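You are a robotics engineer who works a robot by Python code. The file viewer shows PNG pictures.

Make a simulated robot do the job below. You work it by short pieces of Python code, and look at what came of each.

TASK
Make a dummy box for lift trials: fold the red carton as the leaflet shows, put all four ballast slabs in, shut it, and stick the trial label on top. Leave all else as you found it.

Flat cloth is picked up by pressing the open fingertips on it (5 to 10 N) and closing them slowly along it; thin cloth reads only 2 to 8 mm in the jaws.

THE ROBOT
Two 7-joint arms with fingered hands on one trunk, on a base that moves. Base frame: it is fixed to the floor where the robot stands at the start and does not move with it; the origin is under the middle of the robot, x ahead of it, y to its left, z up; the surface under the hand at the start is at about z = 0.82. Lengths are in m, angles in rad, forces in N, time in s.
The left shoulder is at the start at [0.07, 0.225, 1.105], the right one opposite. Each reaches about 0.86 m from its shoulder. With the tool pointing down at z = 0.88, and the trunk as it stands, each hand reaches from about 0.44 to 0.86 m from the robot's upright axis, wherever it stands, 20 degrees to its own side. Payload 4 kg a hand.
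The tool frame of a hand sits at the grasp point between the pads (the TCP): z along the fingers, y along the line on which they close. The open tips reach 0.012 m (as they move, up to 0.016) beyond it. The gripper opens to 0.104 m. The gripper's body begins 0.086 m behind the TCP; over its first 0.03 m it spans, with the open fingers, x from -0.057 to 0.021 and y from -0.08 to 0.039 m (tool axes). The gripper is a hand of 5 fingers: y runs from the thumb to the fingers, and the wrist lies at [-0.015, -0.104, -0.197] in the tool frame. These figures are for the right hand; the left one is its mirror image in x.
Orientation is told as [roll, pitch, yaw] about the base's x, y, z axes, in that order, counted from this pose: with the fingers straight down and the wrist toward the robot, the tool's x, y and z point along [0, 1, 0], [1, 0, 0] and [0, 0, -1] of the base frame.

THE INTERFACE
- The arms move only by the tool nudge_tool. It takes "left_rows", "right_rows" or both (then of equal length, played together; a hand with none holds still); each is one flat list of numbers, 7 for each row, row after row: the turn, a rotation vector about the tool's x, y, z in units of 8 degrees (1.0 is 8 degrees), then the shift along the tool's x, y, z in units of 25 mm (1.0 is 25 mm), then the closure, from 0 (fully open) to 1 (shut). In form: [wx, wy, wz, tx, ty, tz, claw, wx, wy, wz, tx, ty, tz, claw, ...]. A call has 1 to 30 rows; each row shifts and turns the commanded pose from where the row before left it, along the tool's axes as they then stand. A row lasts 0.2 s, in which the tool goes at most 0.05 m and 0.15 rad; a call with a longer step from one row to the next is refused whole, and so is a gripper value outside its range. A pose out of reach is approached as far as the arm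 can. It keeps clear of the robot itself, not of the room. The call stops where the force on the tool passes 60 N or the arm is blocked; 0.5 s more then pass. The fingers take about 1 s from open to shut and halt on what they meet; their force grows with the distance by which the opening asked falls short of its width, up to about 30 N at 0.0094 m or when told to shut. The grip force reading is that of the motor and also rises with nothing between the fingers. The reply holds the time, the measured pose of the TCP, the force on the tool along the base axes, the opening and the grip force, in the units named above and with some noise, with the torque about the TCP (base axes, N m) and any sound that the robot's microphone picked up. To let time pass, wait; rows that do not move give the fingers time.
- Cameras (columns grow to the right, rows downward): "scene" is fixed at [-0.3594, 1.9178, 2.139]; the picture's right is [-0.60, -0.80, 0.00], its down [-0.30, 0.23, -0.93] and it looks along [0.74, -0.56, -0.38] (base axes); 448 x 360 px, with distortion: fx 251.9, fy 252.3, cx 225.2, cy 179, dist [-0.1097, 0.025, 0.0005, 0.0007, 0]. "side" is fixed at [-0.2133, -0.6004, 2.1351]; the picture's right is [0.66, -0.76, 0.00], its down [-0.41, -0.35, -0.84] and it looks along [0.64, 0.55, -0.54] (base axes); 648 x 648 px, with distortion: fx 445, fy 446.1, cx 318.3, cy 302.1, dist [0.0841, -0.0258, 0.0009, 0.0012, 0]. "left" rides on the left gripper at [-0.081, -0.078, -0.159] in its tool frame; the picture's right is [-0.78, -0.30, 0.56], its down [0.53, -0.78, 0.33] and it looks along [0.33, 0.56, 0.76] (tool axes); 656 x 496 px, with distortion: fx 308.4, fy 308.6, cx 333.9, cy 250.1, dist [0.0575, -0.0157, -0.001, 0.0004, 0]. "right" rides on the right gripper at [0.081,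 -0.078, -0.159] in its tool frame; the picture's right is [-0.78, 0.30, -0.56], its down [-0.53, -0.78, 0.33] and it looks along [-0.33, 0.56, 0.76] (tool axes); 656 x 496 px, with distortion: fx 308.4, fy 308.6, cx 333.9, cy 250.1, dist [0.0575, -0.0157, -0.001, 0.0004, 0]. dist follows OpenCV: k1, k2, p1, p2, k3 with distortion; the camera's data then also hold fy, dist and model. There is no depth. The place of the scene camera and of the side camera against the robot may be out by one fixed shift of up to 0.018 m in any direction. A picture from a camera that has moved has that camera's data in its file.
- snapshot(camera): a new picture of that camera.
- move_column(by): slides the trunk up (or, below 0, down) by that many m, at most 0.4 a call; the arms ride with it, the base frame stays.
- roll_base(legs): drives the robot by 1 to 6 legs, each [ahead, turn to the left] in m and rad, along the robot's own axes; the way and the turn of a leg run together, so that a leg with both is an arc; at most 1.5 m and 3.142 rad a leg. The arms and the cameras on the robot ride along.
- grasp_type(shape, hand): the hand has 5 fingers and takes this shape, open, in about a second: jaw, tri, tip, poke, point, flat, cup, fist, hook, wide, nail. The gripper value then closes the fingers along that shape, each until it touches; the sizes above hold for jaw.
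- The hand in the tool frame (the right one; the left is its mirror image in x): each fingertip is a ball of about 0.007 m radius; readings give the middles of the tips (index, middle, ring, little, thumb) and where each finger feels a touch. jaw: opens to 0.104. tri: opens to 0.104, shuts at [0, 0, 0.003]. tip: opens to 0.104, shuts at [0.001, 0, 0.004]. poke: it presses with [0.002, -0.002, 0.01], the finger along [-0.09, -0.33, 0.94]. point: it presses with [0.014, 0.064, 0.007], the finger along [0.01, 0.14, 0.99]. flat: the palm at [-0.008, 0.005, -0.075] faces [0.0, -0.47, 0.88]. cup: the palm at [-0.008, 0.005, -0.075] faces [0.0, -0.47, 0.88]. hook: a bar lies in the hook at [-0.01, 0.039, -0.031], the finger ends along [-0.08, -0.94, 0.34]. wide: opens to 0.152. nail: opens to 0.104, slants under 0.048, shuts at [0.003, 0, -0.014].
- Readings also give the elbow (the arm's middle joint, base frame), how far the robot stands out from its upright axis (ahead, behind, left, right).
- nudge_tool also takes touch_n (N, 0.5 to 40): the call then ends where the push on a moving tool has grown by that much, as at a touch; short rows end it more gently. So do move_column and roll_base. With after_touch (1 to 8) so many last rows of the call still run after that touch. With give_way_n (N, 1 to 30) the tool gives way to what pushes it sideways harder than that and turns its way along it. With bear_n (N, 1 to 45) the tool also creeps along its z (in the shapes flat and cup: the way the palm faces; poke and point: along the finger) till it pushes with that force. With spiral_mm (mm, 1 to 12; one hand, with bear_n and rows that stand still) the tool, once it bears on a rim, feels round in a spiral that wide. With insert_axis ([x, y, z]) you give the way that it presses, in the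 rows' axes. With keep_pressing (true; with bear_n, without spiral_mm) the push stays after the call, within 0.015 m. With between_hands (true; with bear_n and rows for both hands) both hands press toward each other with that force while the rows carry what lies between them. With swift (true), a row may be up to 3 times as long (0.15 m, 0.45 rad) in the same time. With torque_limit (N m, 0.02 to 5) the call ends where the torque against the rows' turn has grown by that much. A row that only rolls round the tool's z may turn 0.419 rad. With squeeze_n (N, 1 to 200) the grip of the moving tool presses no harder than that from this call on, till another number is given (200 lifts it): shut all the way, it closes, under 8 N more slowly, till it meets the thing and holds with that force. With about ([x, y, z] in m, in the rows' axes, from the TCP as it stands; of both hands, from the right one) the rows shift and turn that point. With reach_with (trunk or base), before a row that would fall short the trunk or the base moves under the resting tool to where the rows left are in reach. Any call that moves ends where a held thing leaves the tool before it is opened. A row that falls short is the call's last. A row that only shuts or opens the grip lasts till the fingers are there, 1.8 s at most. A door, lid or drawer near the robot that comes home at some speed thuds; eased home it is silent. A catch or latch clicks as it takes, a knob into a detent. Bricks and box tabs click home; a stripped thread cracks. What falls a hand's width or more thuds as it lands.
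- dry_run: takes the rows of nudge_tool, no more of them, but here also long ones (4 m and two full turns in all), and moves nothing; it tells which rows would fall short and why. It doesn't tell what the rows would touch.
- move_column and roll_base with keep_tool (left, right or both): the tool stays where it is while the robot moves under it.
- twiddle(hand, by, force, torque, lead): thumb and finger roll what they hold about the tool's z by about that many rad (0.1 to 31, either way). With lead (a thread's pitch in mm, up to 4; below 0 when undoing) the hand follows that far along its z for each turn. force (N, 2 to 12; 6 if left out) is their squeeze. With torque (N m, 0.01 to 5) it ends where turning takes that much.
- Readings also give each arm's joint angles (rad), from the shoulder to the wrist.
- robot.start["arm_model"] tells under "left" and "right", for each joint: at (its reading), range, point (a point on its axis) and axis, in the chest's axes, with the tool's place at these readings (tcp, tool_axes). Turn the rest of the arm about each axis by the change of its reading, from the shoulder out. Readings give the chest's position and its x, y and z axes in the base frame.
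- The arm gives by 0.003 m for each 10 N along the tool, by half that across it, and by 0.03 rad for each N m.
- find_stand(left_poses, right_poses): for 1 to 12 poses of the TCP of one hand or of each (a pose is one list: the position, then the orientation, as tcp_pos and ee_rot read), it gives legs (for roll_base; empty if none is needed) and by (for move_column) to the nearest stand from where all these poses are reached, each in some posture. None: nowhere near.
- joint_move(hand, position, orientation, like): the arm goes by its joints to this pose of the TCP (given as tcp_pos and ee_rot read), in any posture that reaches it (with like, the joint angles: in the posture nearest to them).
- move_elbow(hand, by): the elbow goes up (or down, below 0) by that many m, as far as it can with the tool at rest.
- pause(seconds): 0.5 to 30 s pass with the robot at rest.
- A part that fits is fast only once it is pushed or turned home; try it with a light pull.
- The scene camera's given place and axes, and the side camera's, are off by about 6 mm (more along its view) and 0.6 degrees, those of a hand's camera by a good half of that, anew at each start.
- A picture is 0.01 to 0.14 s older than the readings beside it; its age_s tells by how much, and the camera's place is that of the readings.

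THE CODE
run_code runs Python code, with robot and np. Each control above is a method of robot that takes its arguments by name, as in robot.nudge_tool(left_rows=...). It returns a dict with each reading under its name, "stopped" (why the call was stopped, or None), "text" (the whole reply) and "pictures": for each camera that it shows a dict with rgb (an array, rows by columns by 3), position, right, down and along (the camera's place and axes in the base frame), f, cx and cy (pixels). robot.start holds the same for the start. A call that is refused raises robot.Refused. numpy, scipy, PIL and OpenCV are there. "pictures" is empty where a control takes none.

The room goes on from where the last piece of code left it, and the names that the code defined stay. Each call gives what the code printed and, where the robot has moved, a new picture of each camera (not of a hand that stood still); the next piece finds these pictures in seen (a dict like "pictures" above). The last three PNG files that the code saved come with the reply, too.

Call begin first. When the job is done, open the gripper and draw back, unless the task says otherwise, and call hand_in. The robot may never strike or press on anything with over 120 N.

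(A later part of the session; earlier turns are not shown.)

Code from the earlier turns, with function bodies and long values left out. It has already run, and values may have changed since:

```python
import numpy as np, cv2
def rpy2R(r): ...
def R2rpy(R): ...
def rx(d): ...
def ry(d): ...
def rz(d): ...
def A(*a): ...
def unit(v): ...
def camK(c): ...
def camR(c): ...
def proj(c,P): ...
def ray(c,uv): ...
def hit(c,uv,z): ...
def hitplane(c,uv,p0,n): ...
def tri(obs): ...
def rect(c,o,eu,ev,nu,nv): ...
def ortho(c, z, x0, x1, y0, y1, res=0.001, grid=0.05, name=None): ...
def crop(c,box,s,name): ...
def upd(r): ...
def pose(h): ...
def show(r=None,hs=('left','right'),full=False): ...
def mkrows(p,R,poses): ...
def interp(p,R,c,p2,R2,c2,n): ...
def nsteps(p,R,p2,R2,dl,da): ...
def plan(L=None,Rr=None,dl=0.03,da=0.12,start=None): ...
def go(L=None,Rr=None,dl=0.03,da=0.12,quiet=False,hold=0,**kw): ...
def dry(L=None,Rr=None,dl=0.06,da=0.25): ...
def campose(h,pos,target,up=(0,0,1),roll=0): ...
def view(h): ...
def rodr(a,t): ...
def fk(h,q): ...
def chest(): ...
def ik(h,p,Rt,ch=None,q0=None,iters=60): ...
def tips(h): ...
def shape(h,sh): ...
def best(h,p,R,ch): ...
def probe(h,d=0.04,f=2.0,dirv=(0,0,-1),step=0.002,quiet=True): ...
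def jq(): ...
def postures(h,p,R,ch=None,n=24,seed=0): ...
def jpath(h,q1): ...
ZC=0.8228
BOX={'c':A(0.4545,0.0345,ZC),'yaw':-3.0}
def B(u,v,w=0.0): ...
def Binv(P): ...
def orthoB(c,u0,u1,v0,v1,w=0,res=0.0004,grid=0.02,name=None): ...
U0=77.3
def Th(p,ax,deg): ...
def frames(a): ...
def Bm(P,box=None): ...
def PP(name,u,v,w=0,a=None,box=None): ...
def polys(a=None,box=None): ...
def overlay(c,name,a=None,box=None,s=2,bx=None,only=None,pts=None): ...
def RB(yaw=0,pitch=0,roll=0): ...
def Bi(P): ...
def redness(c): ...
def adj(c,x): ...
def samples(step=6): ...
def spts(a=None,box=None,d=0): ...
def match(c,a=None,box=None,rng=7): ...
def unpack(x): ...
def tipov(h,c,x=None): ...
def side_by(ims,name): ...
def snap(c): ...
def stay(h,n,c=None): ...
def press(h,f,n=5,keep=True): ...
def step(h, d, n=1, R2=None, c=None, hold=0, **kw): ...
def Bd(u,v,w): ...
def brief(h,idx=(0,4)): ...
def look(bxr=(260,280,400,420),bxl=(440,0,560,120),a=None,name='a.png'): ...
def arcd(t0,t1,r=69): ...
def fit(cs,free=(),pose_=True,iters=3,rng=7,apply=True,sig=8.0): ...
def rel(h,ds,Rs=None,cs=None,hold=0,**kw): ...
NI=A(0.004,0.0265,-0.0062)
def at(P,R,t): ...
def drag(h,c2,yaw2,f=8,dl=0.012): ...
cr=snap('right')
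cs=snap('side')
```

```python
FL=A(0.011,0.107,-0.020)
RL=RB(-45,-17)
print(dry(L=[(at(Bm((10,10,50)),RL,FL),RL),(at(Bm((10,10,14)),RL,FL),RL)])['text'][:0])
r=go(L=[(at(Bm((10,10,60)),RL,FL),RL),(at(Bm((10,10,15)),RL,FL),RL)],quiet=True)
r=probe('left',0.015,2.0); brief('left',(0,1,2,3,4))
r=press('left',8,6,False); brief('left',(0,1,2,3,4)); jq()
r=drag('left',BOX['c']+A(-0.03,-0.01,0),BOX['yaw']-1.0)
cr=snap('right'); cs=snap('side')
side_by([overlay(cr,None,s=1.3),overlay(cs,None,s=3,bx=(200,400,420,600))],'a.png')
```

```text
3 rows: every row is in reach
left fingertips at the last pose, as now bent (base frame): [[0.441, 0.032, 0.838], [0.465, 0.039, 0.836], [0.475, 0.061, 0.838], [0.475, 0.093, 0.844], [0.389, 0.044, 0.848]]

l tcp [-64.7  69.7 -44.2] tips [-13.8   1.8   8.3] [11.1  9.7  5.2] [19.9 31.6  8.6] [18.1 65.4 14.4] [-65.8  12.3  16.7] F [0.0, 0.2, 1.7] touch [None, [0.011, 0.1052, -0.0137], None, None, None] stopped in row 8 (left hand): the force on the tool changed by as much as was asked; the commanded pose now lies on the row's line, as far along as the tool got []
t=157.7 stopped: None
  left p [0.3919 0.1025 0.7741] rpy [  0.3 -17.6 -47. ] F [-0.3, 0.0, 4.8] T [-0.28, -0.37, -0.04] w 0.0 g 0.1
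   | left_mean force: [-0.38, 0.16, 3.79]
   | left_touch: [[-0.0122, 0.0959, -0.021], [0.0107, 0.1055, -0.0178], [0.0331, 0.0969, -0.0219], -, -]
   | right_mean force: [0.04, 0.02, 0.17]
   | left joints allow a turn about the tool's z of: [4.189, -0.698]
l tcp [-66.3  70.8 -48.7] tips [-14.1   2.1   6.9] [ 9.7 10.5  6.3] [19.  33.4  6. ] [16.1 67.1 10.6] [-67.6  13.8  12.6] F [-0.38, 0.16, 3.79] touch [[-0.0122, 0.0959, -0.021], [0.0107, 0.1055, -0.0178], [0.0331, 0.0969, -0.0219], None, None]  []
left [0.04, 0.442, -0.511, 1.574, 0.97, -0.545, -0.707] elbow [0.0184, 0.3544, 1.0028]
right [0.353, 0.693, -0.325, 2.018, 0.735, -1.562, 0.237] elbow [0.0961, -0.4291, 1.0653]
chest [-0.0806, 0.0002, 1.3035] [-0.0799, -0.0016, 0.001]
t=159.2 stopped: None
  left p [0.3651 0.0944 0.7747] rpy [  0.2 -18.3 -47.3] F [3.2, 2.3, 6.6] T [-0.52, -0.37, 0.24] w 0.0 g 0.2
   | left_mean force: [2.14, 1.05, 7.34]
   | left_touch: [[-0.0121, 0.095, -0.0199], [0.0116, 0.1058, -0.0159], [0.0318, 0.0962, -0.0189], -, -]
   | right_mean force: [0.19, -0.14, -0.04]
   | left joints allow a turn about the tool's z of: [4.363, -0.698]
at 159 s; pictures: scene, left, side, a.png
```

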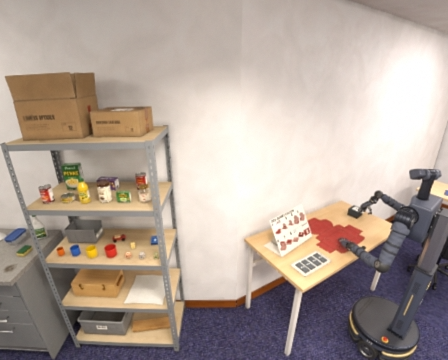

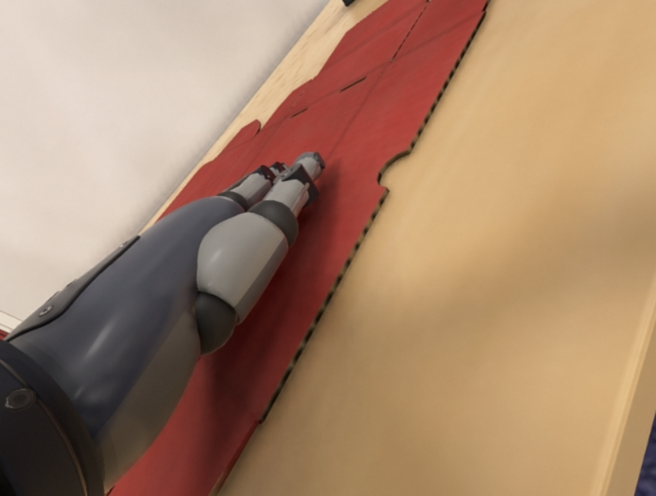

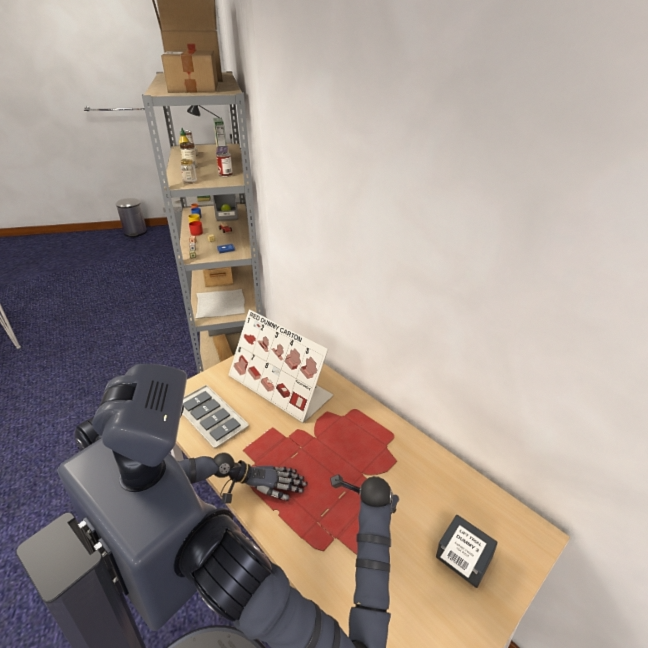

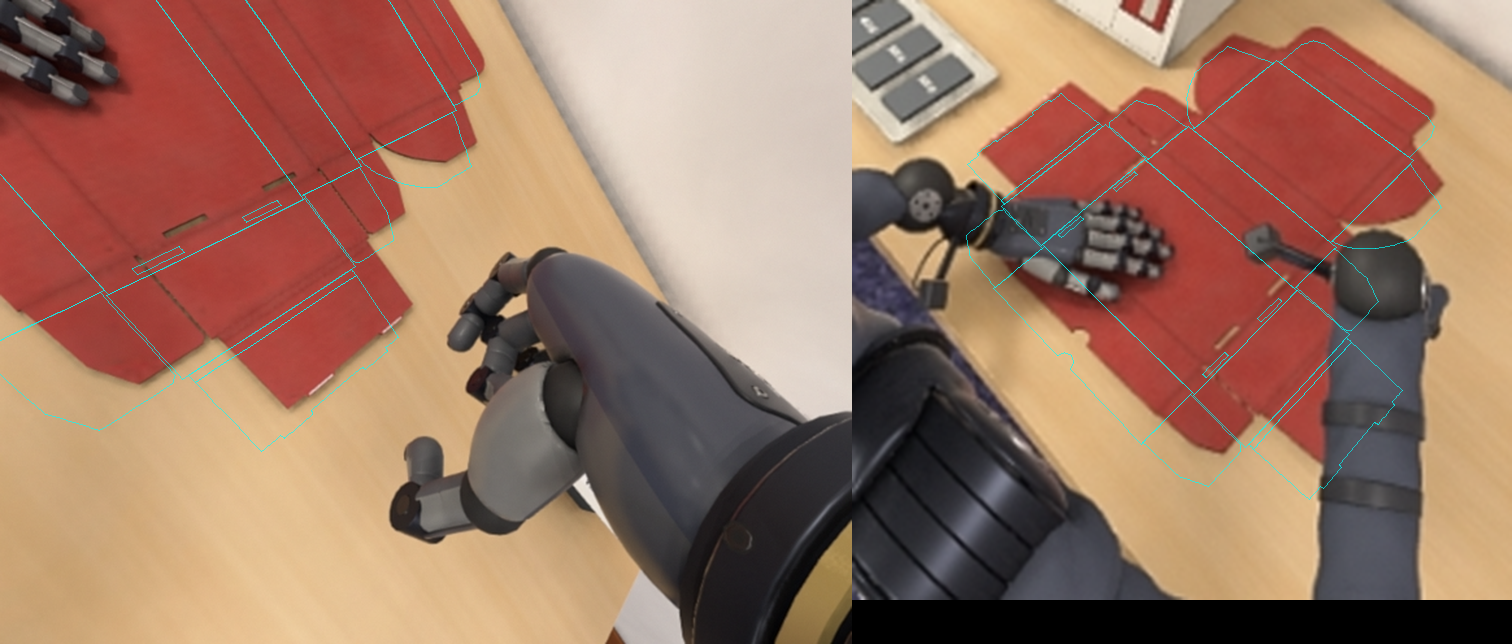

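```python
BOX.update(c=A(0.4535,0.0285,ZC),yaw=-2.5)
r=go(L=[(pose('left')[0]+A(0,0,0.06),None),(A(0.42,0.24,0.95),RB(-10,7))],quiet=True)
shape('left','nail')
fit([snap('right'),snap('left'),snap('side')],[],rng=10); print(BOX)
NIL=NI*A(-1,1,1)
RR=RB(0,7)
r=go(L=[(at(Bm((84,228,50)),RR,NIL),RR,0.56),(at(Bm((84,228,5)),RR,NIL),RR,0.56)],Rr=[(at(Bm((84,-228,50)),RR,NI),RR,0.56),(at(Bm((84,-228,5)),RR,NI),RR,0.56)])
r=probe('right',0.015,2.0,step=0.001); brief('right')
r=probe('left',0.015,2.0,step=0.001); brief('left')
```

```text
left nail [[-0.0002, 0.0589, 0.0025], [0.0094, -0.0027, -0.0419], [0.0261, -0.007, -0.0504], [0.0375, -0.0093, -0.0559], [-0.0072, -0.0529, 0.0042]] 0.093
fit n [113, 123, 239] rms 0.96 d [-1.86 -0.18  0.39] {}
{'c': array([0.4516, 0.0283, 0.8228]), 'yaw': np.float64(-2.1115410647259503)}
t=165.4 stopped: None
  left p [0.5167 0.2595 0.8237] rpy [-0.1  7.  -1.7] F [0.1, 0.0, 0.6] T [0.01, 0.01, -0.01] w 0.0455 g 0.2
  right p [ 0.4977 -0.2063  0.8267] rpy [ 0.1  7.  -2.1] F [1.0, -0.4, 0.3] T [0.03, 0.0, 0.01] w 0.0451 g 0.1
   | left joints allow a turn about the tool's z of: [1.396, -1.92]
   | right joints allow a turn about the tool's z of: [1.92, -1.745]
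   err left [-0.4  1.4 -1.2] mm 0.4 deg
   err right [-2.3 -0.7  1.8] mm 0.1 deg
r tcp [  53.9 -232.4   -5.9] tips [  85.4 -231.5    4.3] [  25.  -231.1   12.9] F [0.5, 0.7, 0.9] touch [[0.0056, 0.0276, -0.0062], None, None, None, None] stopped in row 13 (right hand): the force on the tool changed by as much as was asked; the commanded pose now lies on the row's line, as far along as the tool got []
l tcp [ 57.1 234.   -5.7] tips [ 88.8 233.3   4.1] [ 27.8 232.9  13.2] F [-1.2, 0.2, 1.7] touch [[-0.0047, 0.027, -0.0074], None, None, None, None] stopped in row 9 (left hand): the force on the tool changed by as much as was asked; the commanded pose now lies on the row's line, as far along as the tool got []
at 171 s; pictures: scene, right, left, side
```

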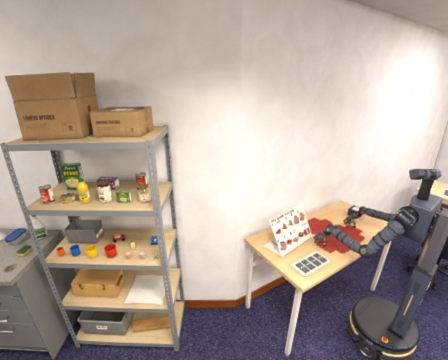

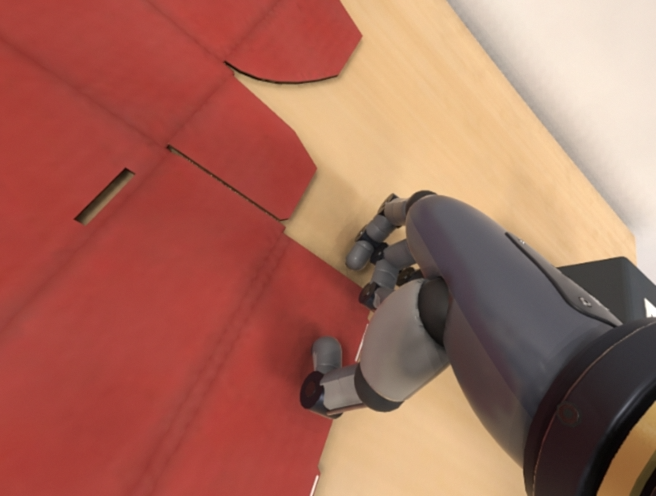

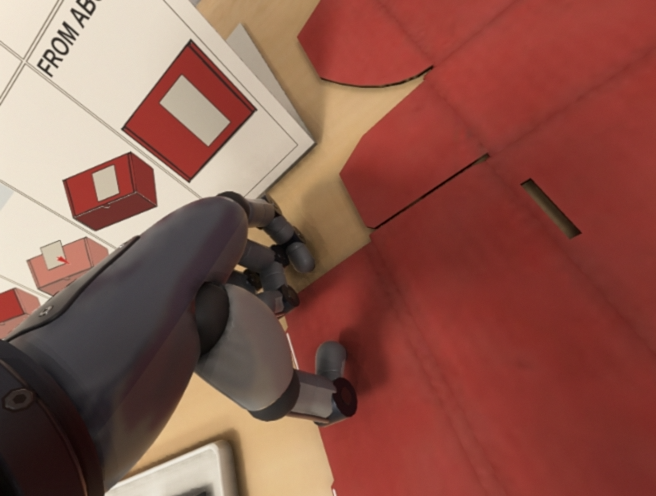

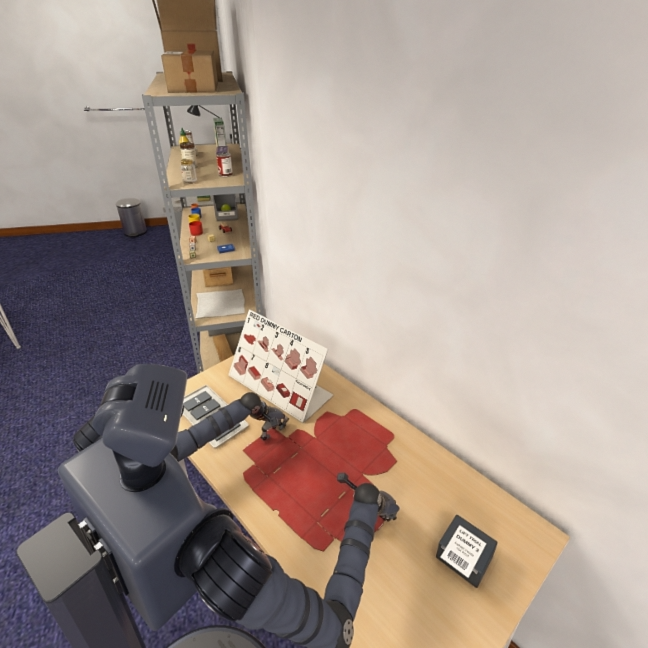

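```python
b2={'c':A(0.319,-0.002,ZC),'yaw':-5.3}
pl,Rl=pose('left'); pr,Rr_=pose('right')
def zz(P,z): P=np.array(P); P[2]=z; return P
r=go(L=[(zz(Bm((46.5,230,0)),pl[2]),None),(zz(Bm((46.5,230,0),b2),pl[2]),rz(-3.2)@Rl)],Rr=[(zz(Bm((46.5,-230,0)),pr[2]),None),(zz(Bm((46.5,-230,0),b2),pr[2]),rz(-3.2)@Rr_)],dl=0.008,bear_n=2)
BOX.update(b2)
cr=snap('right'); cs=snap('side')
side_by([overlay(cr,None,s=1.3),overlay(cs,None,s=3,bx=(180,400,420,600))],'a.png')
```

```text
t=175.6 stopped: None
  left p [0.3863 0.2231 0.8164] rpy [-0.3  6.7 -5.3] F [0.1, 0.8, 1.3] T [-0.01, -0.01, 0.01] w 0.0455 g 0.0
  right p [ 0.3464 -0.2364  0.816 ] rpy [-0.1  6.8 -5.2] F [-0.4, -0.4, 0.3] T [-0.01, -0.04, 0.0] w 0.0461 g 0.1
   | left_touch: [[-0.0032, 0.0263, -0.0078], -, -, -, -]
   | right_touch: [[0.0029, 0.026, -0.0079], -, -, -, -]
   | left joints allow a turn about the tool's z of: [3.491, -1.396]
   | right joints allow a turn about the tool's z of: [1.571, -3.84]
   err left [-0.2  0.4 -0.7] mm 0.5 deg
   err right [ 2.3 -1.1 -1.4] mm 0.3 deg
at 176 s; pictures: scene, right, left, side, a.png
```

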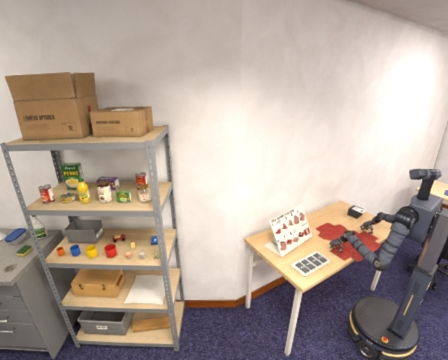

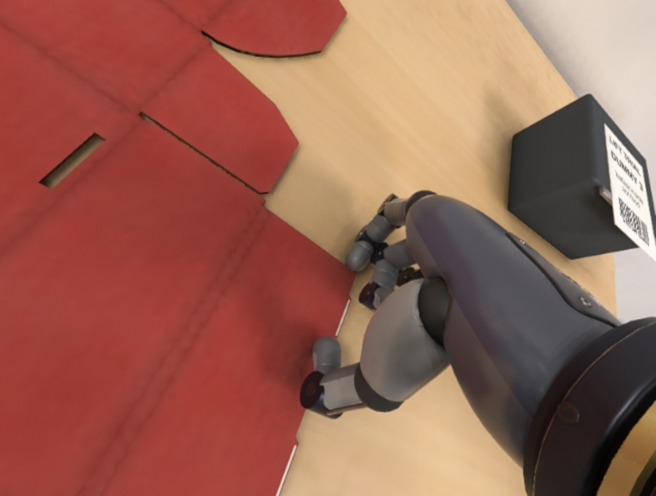

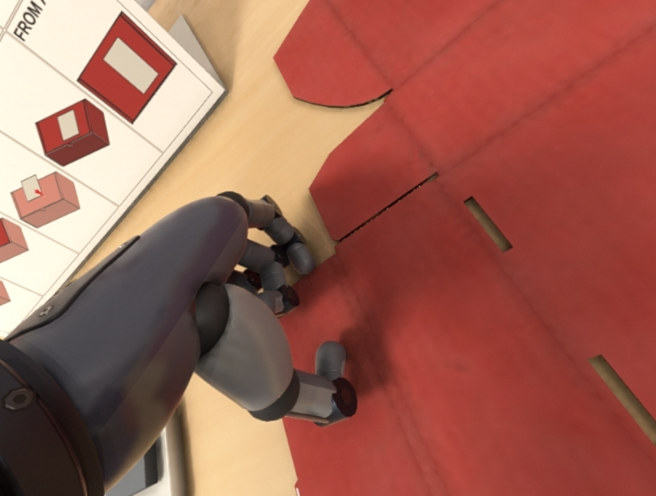

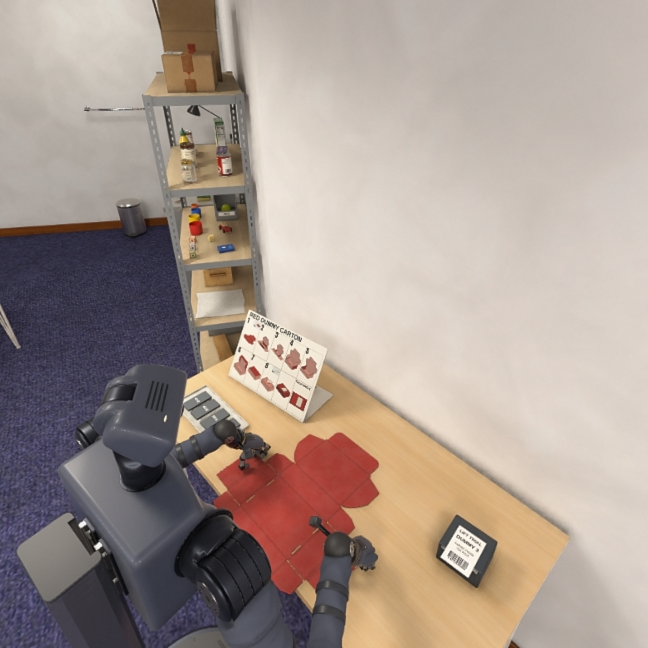

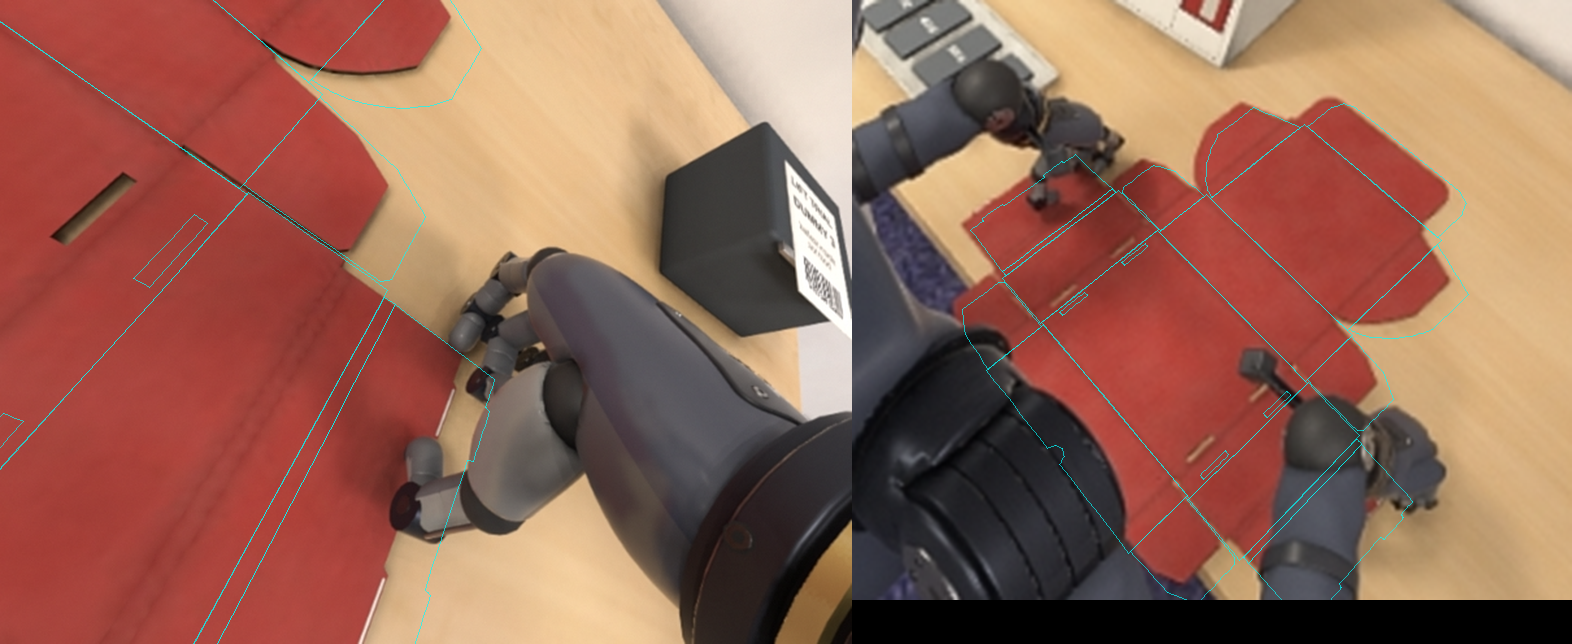

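```python
BOX['c']=BOX['c']+Bd(0,22,0)
r=go(L=[(pose('left')[0]+A(0.008,0,0.0),None),(pose('left')[0]+A(0.01,0,0.10),None)],Rr=[(pose('right')[0]+A(0.008,0,0.0),None),(pose('right')[0]+A(0.01,0,0.10),None)],quiet=True)
r=upd(robot.roll_base(legs=[[-0.12,0]])); jq()
shape('left','jaw')
r=go(L=[(Bm((0,170,110)),RB(-60),0.3)],Rr=[(Bm((-90,-180,110)),RB(20,5))])
cr=snap('right'); cl=snap('left'); cs=snap('side')
fit([cr,cl,cs],[],rng=10); print(BOX)
side_by([overlay(cr,None,s=1.3),overlay(cl,None,s=1.3)],'a.png')
```

```text
left [0.141, 0.401, -0.222, 2.026, 0.319, -1.529, 0.284] elbow [-0.0663, 0.3494, 1.0048]
right [0.061, 0.588, -0.328, 2.166, 0.295, -1.531, 0.644] elbow [-0.0916, -0.4041, 1.0254]
chest [-0.197, -0.0018, 1.3029] [-0.2002, 0.0, -0.004]
left jaw [[-0.0048, 0.0576, 0.0031], [0.0117, 0.0523, 0.004], [0.0274, 0.0512, 0.0018], [0.0428, 0.0479, -0.0155], [-0.0013, -0.0597, 0.0014]] 0.0973
t=181.8 stopped: None
  left p [0.3388 0.1897 0.9326] rpy [  0.   -0.1 -65.3] F [-0.9, 0.6, -0.6] T [-0.03, 0.02, 0.01] w 0.0736 g 0.0
  right p [ 0.2143 -0.1502  0.9336] rpy [ 0.1  4.9 14.8] F [-0.5, -0.7, -0.4] T [0.01, 0.03, 0.0] w 0.0458 g 0.2
   | left joints allow a turn about the tool's z of: [2.443, -2.618]
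   | right joints allow a turn about the tool's z of: [1.222, -4.014]
   err left [ 2.1  0.5 -0.2] mm 0.1 deg
   err right [-0.5  0.8  0.8] mm 0.2 deg
fit n [116, 131, 212] rms 1.64 d [-2.53 -0.86  0.45] {}
{'c': array([0.3185, 0.0191, 0.8228]), 'yaw': np.float64(-4.852248460294589)}
at 182 s; pictures: scene, right, left, side, a.png
```

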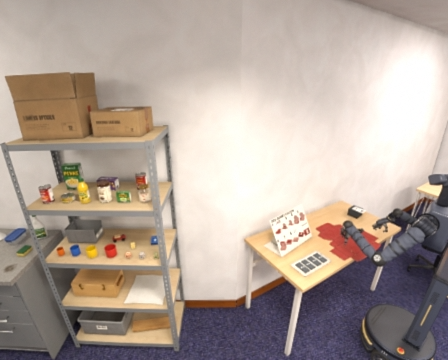

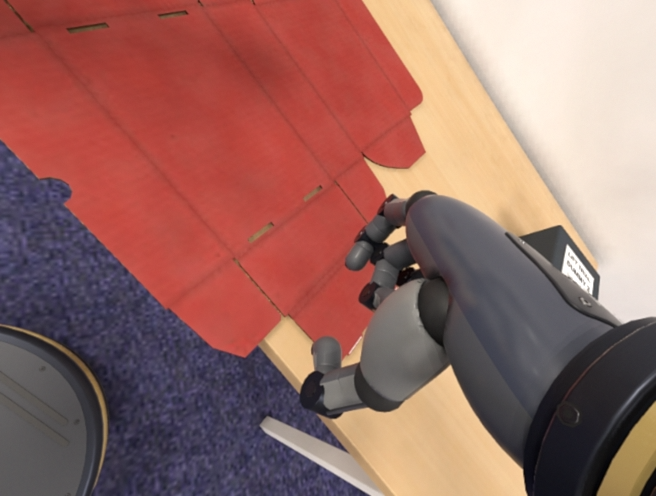

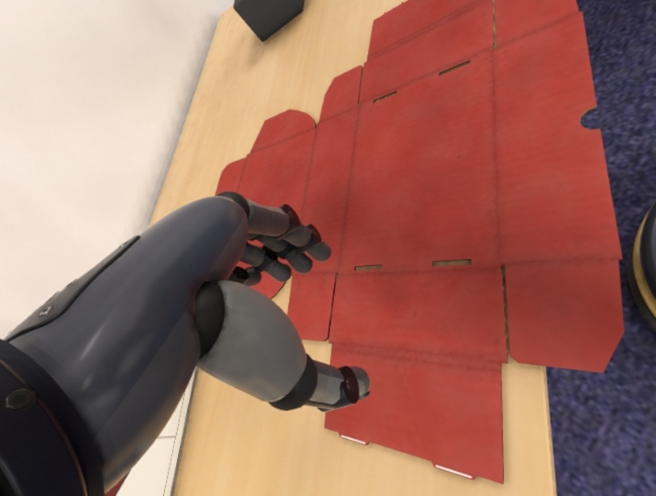

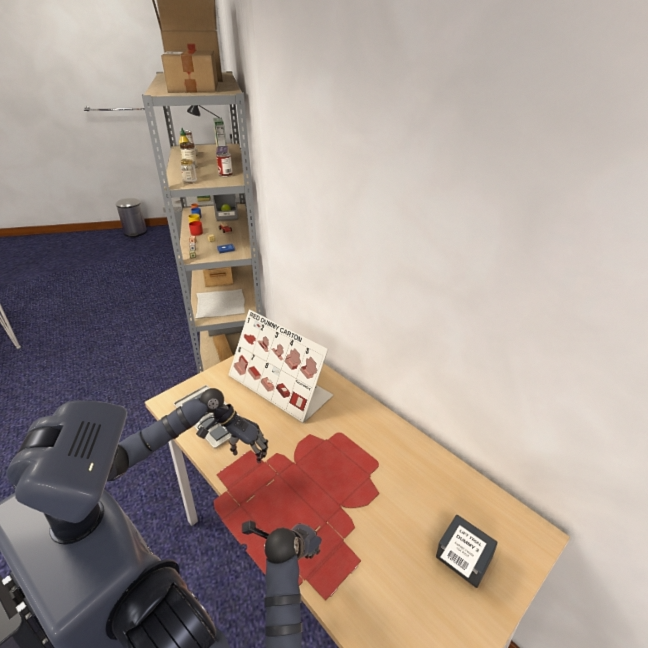

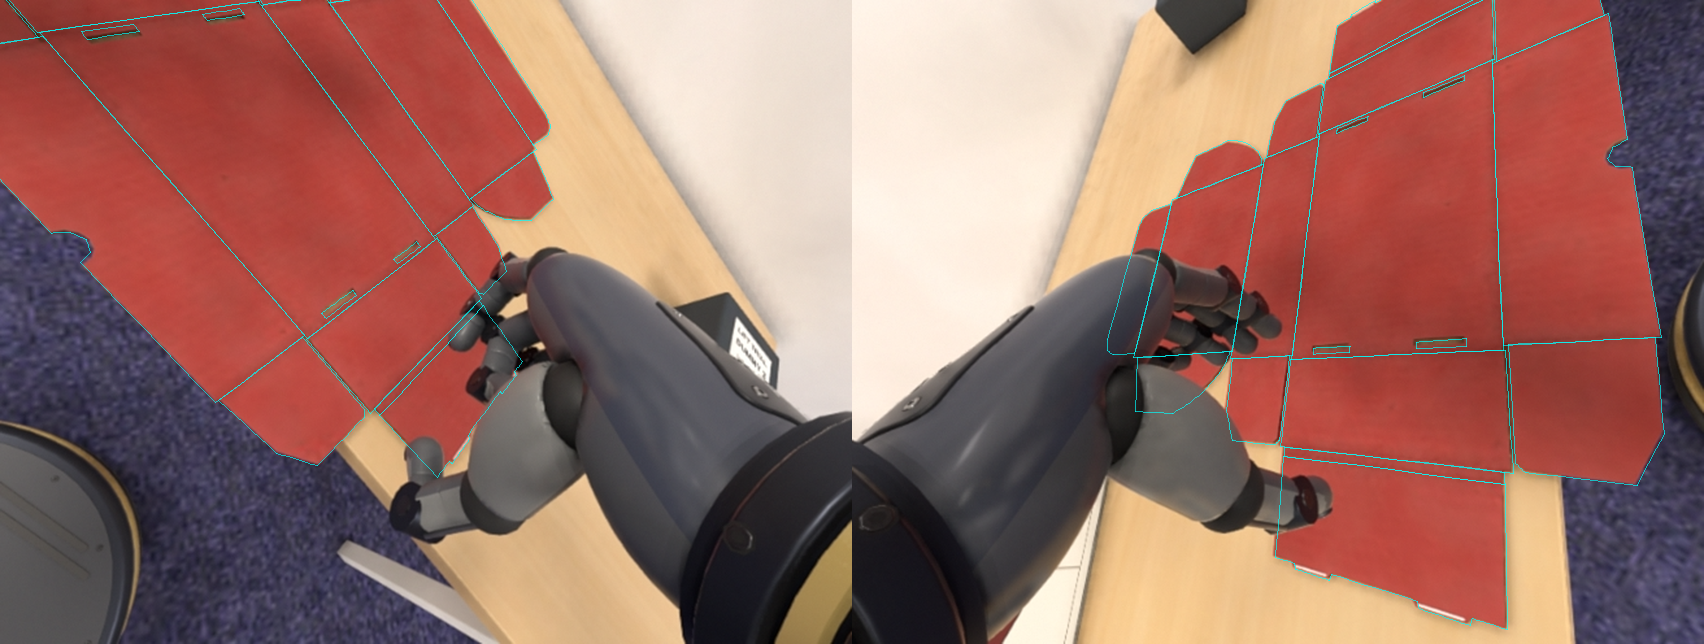

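```python
r=go(L=[(Bm((25,52,45)),RB(-90),0.3),(Bm((25,52,18)),RB(-90),0.3)],quiet=True)
r=probe('left',0.02,2.0); press('left',16,5)
TH=A(0.001,-0.030,-0.0147)
RR=RB(0,-28)
def thF(t,rho=55,v=-55,off=8.3):
    t=np.radians(t); return Bm((-U0-rho*np.cos(t)-off*np.sin(t),v,-0.9+rho*np.sin(t)-off*np.cos(t)))
r=go(Rr=[(at(Bm((-175,-55,50)),RR,TH),RR),(at(Bm((-170,-55,-13)),RR,TH),RR),(at(Bm((-132,-55,-13)),RR,TH),RR)],dl=0.015,quiet=True); brief('right')
for t in (10,20,30,45):
    r=go(Rr=(at(thF(t),RR,TH),RR),dl=0.006,quiet=True,hold=4); brief('right')
look((100,100,460,460),(296,0,656,360),a={'F':45})
```

```text
t=186.4 stopped: None
  left p [0.3473 0.0674 0.8339] rpy [  0.3  -0.5 -94.9] F [-1.7, 2.4, 16.1] T [-0.08, 0.01, -0.1] w 0.0721 g 0.1
   | left_mean force: [-1.6, 1.13, 13.38]
   | left_still pressing with: 16
   | left_touch: [[-0.0098, 0.0468, 0.0117], [0.0077, 0.0433, 0.0122], -, -, [-0.0045, -0.0516, 0.0111]]
   | right_mean force: [-0.11, 0.1, 0.05]
   | left joints allow a turn about the tool's z of: [0.698, -1.92]
r tcp [-96.7 -56.2 -12. ] tips [-76.6 -55.4  14.4] [-131.1  -54.9  -13. ] F [-1.2, 0.1, 0.2] touch None  []
r tcp [-98.4 -56.8   1.2] tips [-78.6 -55.9  27.9] [-132.6  -56.2   -1.3] F [0.33, 0.2, -2.68] touch [None, None, None, None, [0.0004, -0.0273, -0.0198]]  []
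r tcp [-99.2 -56.5  10.7] tips [-79.2 -55.5  37.2] [-133.7  -55.5    9.3] F [0.72, -0.3, -4.35] touch [None, None, None, None, [0.0, -0.026, -0.0183]]  []
r tcp [-95.6 -56.   19.7] tips [-75.5 -55.2  46.1] [-130.1  -55.    18.4] F [-0.98, -0.96, -5.18] touch [None, None, None, None, [0.0008, -0.0273, -0.0186]]  []
r tcp [-89.6 -55.   35.1] tips [-69.5 -54.1  61.5] [-122.7  -53.3   34.9] F [-2.22, -1.56, -4.82] touch [None, None, None, None, [0.0011, -0.0252, -0.018]]  []
at 197 s; pictures: scene, right, left, side, a.png
```

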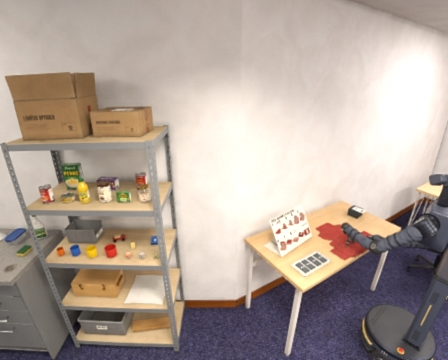

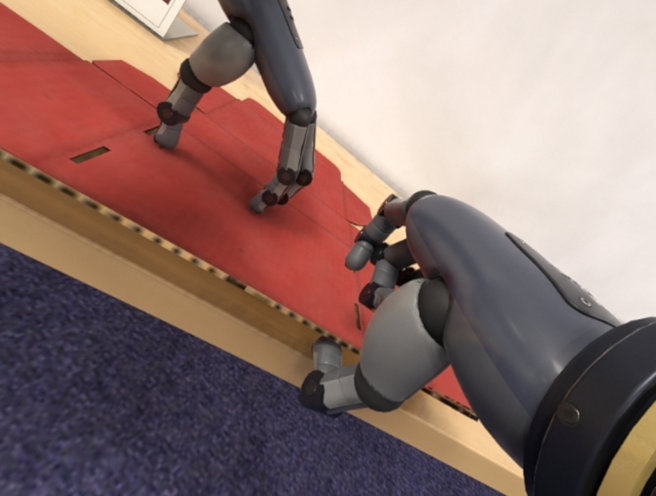

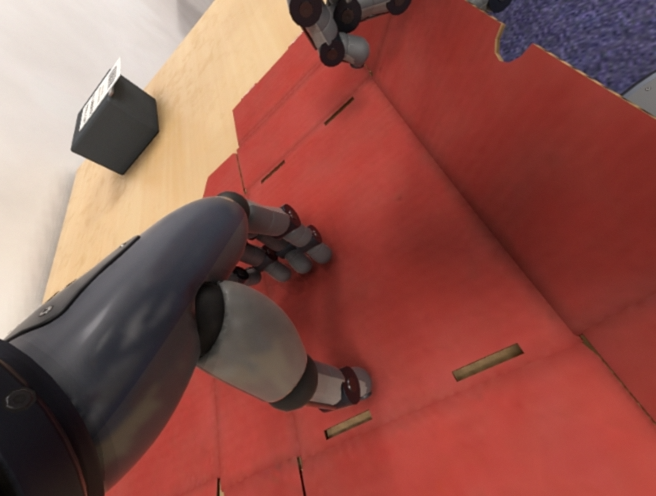

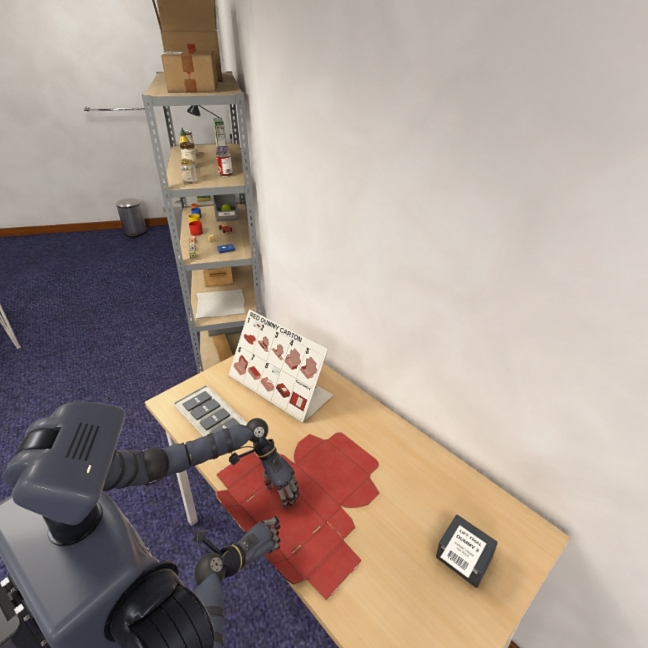

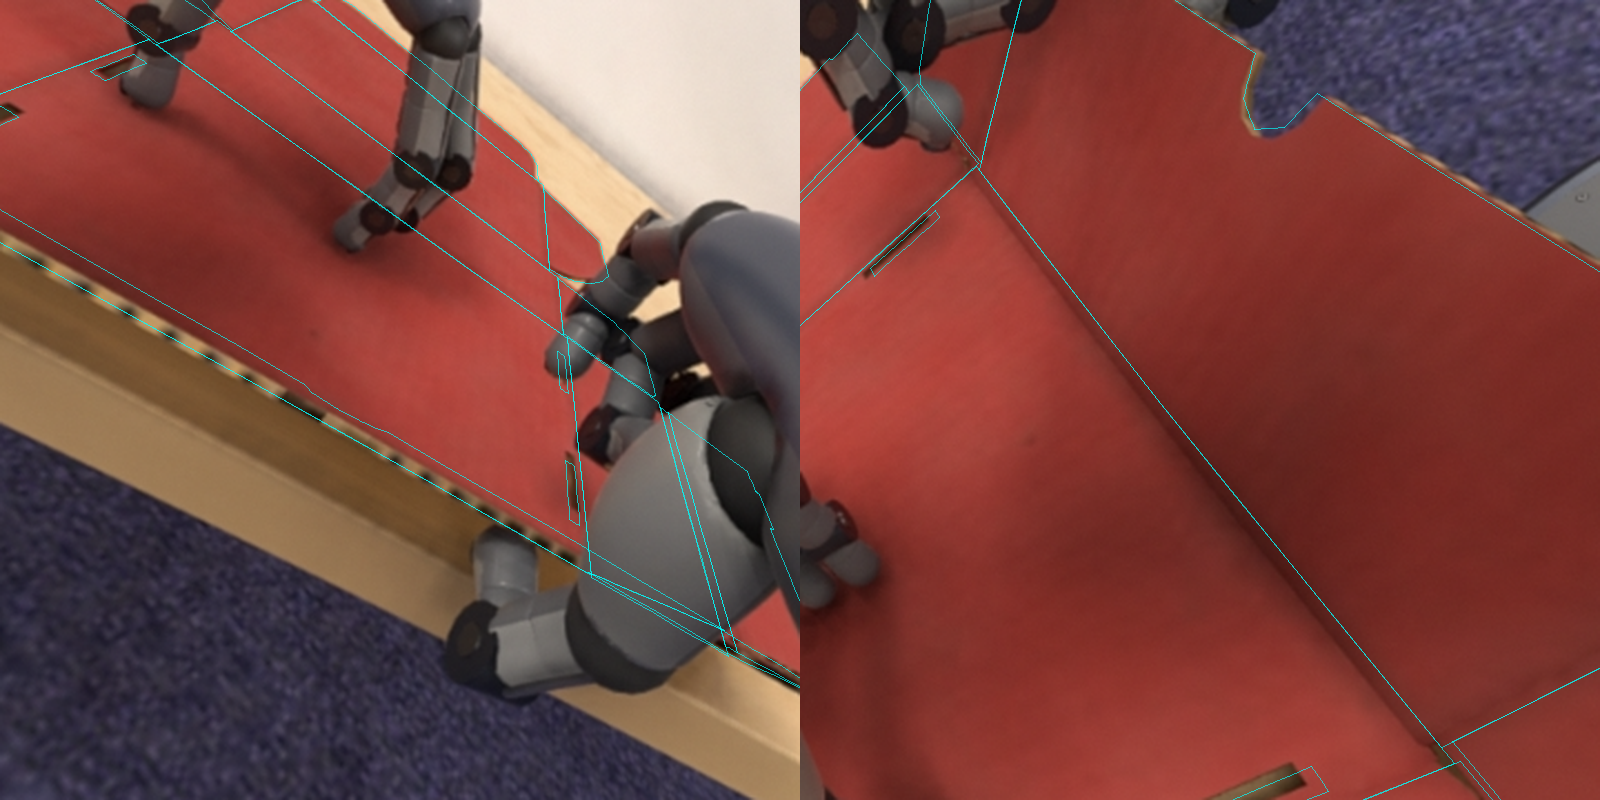

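```python
for t in (60,75,90,105):
    r=go(Rr=[(at(thF(t-7),RR,TH),RR),(at(thF(t),RR,TH),RR)],dl=0.007,quiet=True,hold=3); brief('right')
look((100,100,460,460),(296,0,656,360),a={'F':105})
for t in (98,91,84,77,70,60):
    r=go(Rr=[(at(thF(t),RR,TH),RR)],dl=0.007,quiet=True,hold=4); print(t,end=' '); brief('right')
    if r.get('right_touch') is None: break
look((100,100,460,460),(296,0,656,360),a={'F':t},name='b.png')
```

```text
r tcp [-78.8 -55.7  42.2] tips [-58.7 -54.7  68.7] [-111.9  -53.7   41.9] F [-2.83, -0.89, -4.54] touch [None, None, None, None, [0.0011, -0.0244, -0.0158]]  []
r tcp [-66.1 -56.1  51.8] tips [-46.2 -55.2  78.4] [-100.7  -55.    51.1] F [-2.96, -1.27, -3.51] touch [None, None, None, None, [0.0006, -0.0245, -0.0141]]  []
r tcp [-54.  -55.4  56.6] tips [-33.9 -54.7  83. ] [-88.6 -54.1  56.2] F [-3.82, -0.57, -2.42] touch [None, None, None, None, [-0.0024, -0.026, -0.0066]]  []
r tcp [-36.6 -55.6  55.4] tips [-16.5 -54.8  81.8] [-70.3 -54.3  54.9] F [-3.89, 0.36, 0.13] touch [None, None, None, None, [-0.0016, -0.025, -0.0071]]  []
98 r tcp [-44.1 -56.8  54.4] tips [-24.1 -55.9  81. ] [-77.7 -55.4  53.6] F [-2.39, 0.58, 0.99] touch [None, None, None, None, [-0.002, -0.0241, -0.0061]]  []
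91 r tcp [-50.9 -56.8  56.4] tips [-30.8 -55.8  82.8] [-84.5 -55.4  55.9] F [-2.03, -0.28, -0.43] touch [None, None, None, None, [-0.001, -0.0243, -0.0073]]  []
84 r tcp [-56.9 -55.8  54.6] tips [-37.  -54.9  81.2] [-91.7 -55.5  53.4] F [-0.82, 0.25, -0.32] touch [None, None, None, None, [0.0004, -0.0247, -0.0127]]  []
77 r tcp [-64.7 -53.5  51.2] tips [-44.8 -52.7  77.8] [-99.5 -53.2  50. ] F [-0.04, -0.11, 0.04] touch [None, None, None, None, [0.001, -0.0231, -0.0138]]  []
70 r tcp [-71.  -58.3  48.3] tips [-51.  -57.3  74.8] [-105.8  -58.    47.3] F [0.1, 0.04, 0.04] touch None  []
at 209 s; pictures: scene, right, side, a.png, b.png
```

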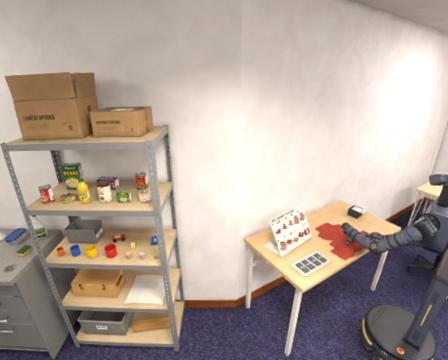

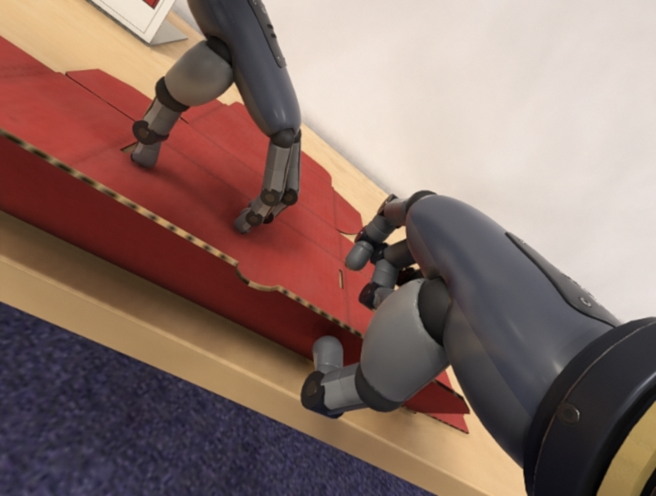

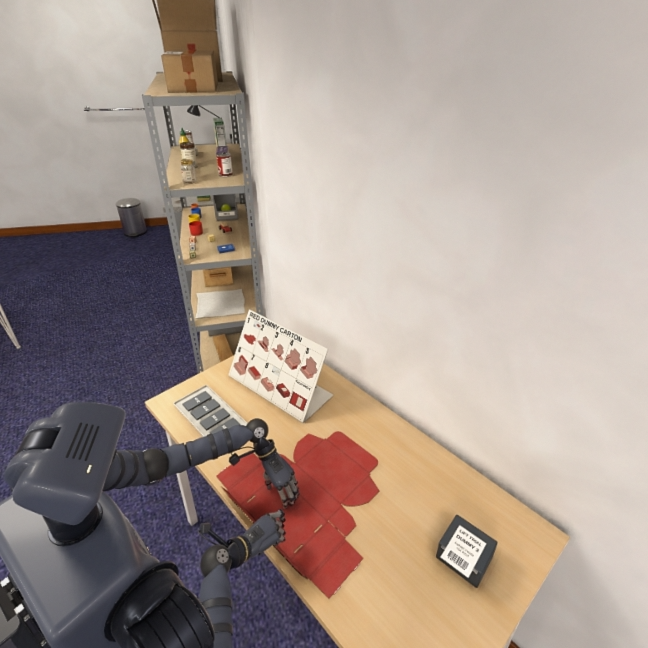

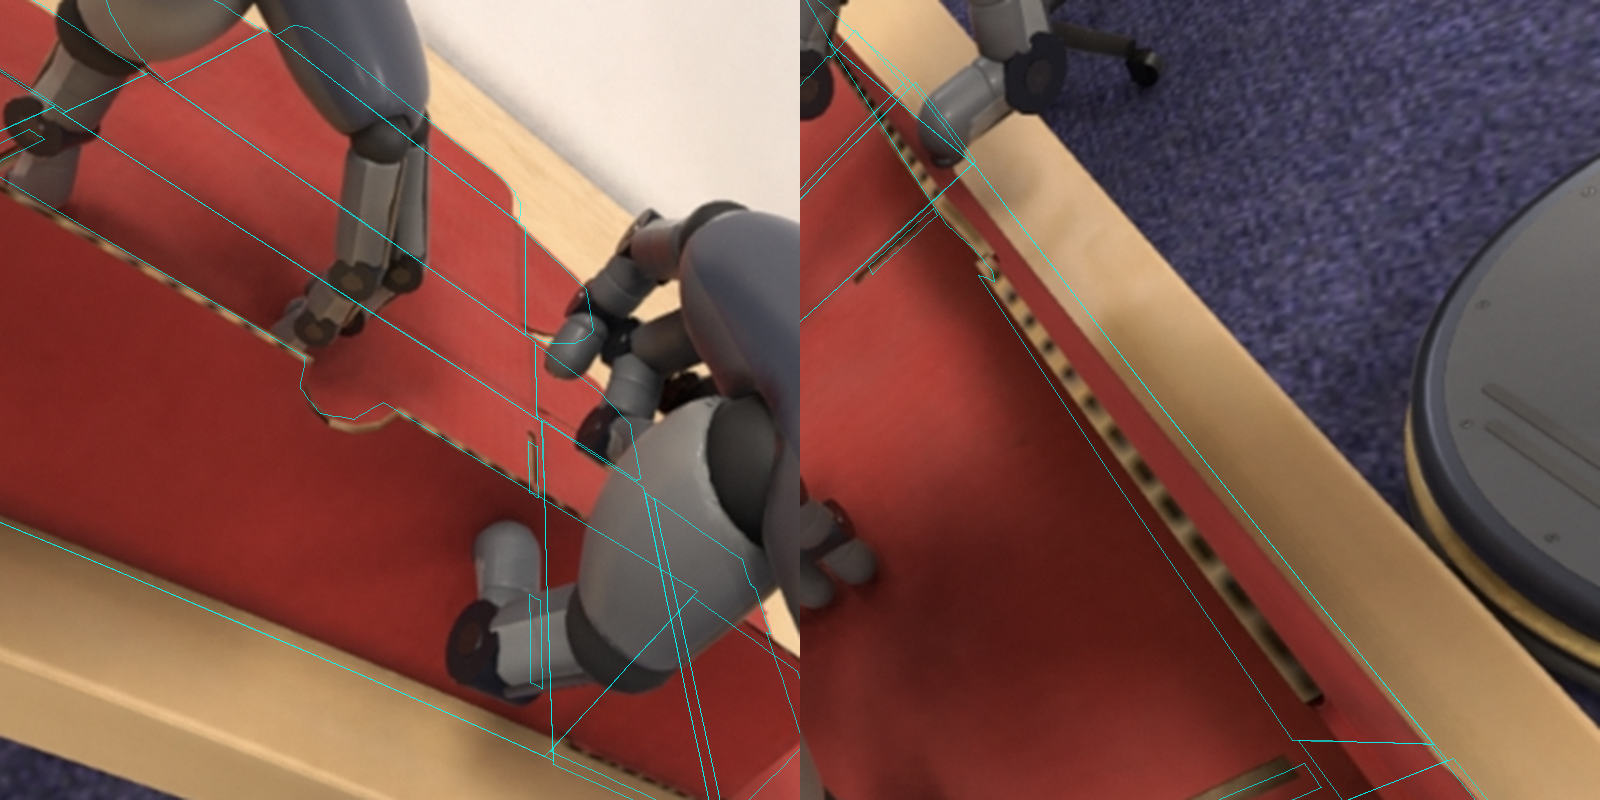

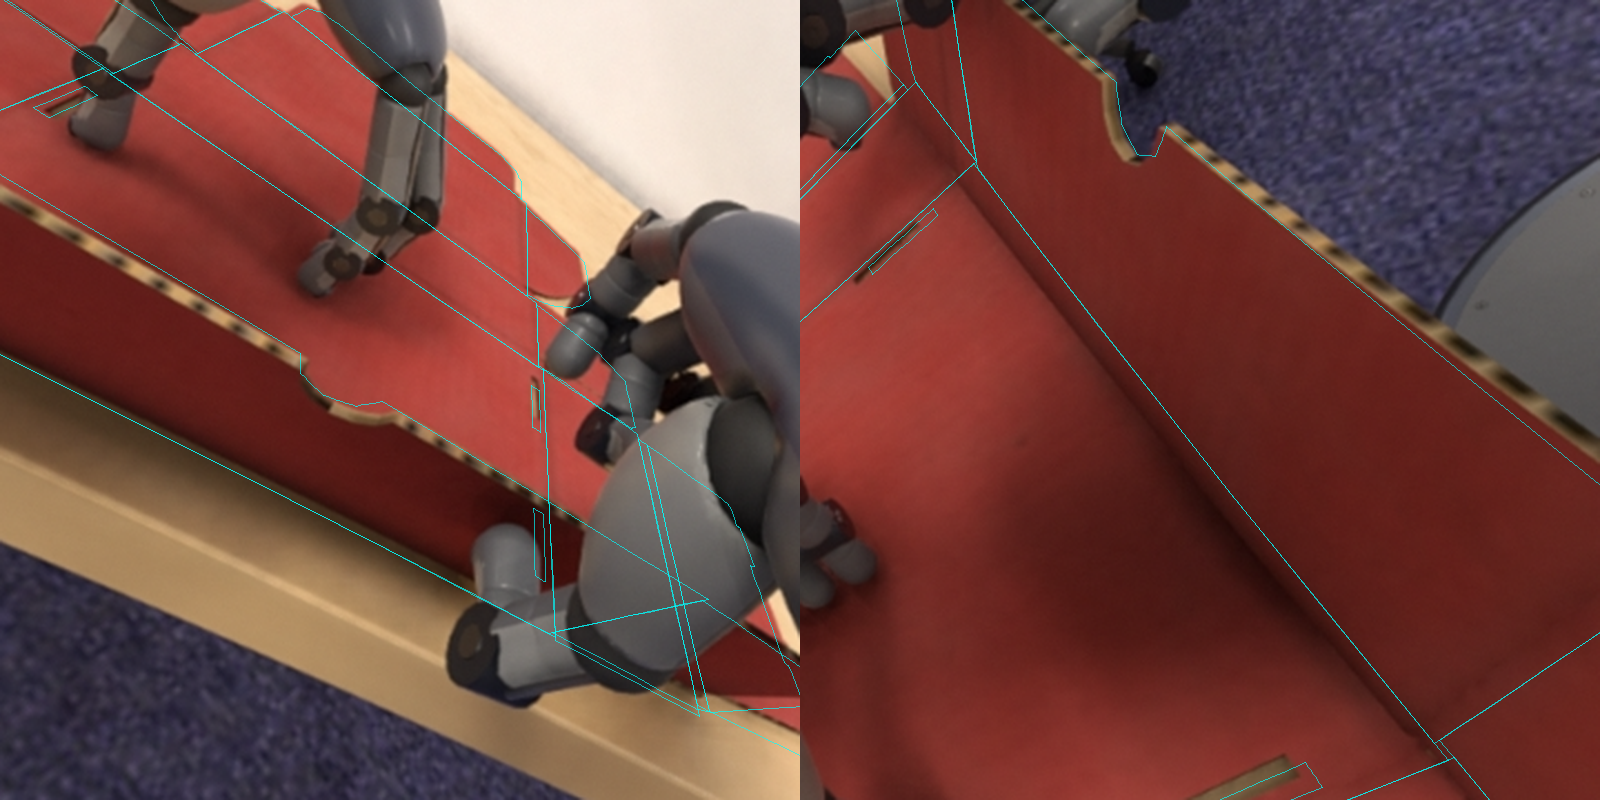

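```python
press('left',22,4)
r=go(Rr=[(at(thF(t),RR,TH),RR) for t in (80,90,100,110,118,126)],dl=0.007,quiet=True,hold=5); brief('right')
look((100,100,460,460),(296,0,656,360),a={'F':121})
for t in (115,106,100,95,90,85,80):
    r=go(Rr=[(at(thF(t),RR,TH),RR)],dl=0.007,quiet=True,hold=4); print(t,end=' '); brief('right')
    if r.get('right_touch') is None: break
look((100,100,460,460),(296,0,656,360),a={'F':90},name='b.png')
```

```text
t=210.0 stopped: None
  left p [0.3494 0.0668 0.8338] rpy [  0.5  -0.2 -94.7] F [-0.2, -0.7, 22.0] T [0.29, 0.08, 0.05] w 0.0727 g 0.0
   | left_mean force: [0.53, -0.98, 20.72]
   | left_still pressing with: 22
   | left_touch: [[-0.0081, 0.0461, 0.0116], [0.0072, 0.0423, 0.0109], -, -, [-0.0041, -0.0491, 0.0104]]
   | right_mean force: [-0.06, -0.01, 0.15]
   | left joints allow a turn about the tool's z of: [0.698, -1.92]
r tcp [-20.1 -55.3  50.7] tips [  0.  -54.4  77.1] [-53.5 -54.1  50.4] F [-4.52, 1.21, 0.86] touch [None, None, None, None, [-0.0019, -0.0255, -0.0069]]  []
115 r tcp [-26.4 -55.4  54.3] tips [ -6.4 -54.4  80.8] [-60.6 -55.6  52.7] F [-1.92, 0.91, 1.38] touch [None, None, None, None, [-0.0032, -0.0247, -0.0062]]  []
106 r tcp [-37.5 -57.9  54.2] tips [-17.7 -57.   80.8] [-71.5 -57.4  52.8] F [-1.57, -0.13, 0.95] touch [None, None, None, None, [-0.0023, -0.0251, -0.0063]]  []
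100 r tcp [-41.3 -55.7  55.9] tips [-21.4 -54.8  82.5] [-75.3 -55.   54.5] F [-1.12, -0.38, 0.07] touch [None, None, None, None, [-0.0026, -0.0257, -0.0058]]  []
95 r tcp [-46.4 -54.9  55.9] tips [-26.2 -53.9  82.2] [-80.4 -54.1  54.9] F [-0.59, 0.43, 0.08] touch [None, None, None, None, [-0.0029, -0.0262, -0.006]]  []
90 r tcp [-53.6 -57.   53.1] tips [-33.6 -56.2  79.6] [-87.6 -56.3  51.8] F [0.22, 0.05, -0.05] touch None  []
at 220 s; pictures: scene, right, side, a.png, b.png
```

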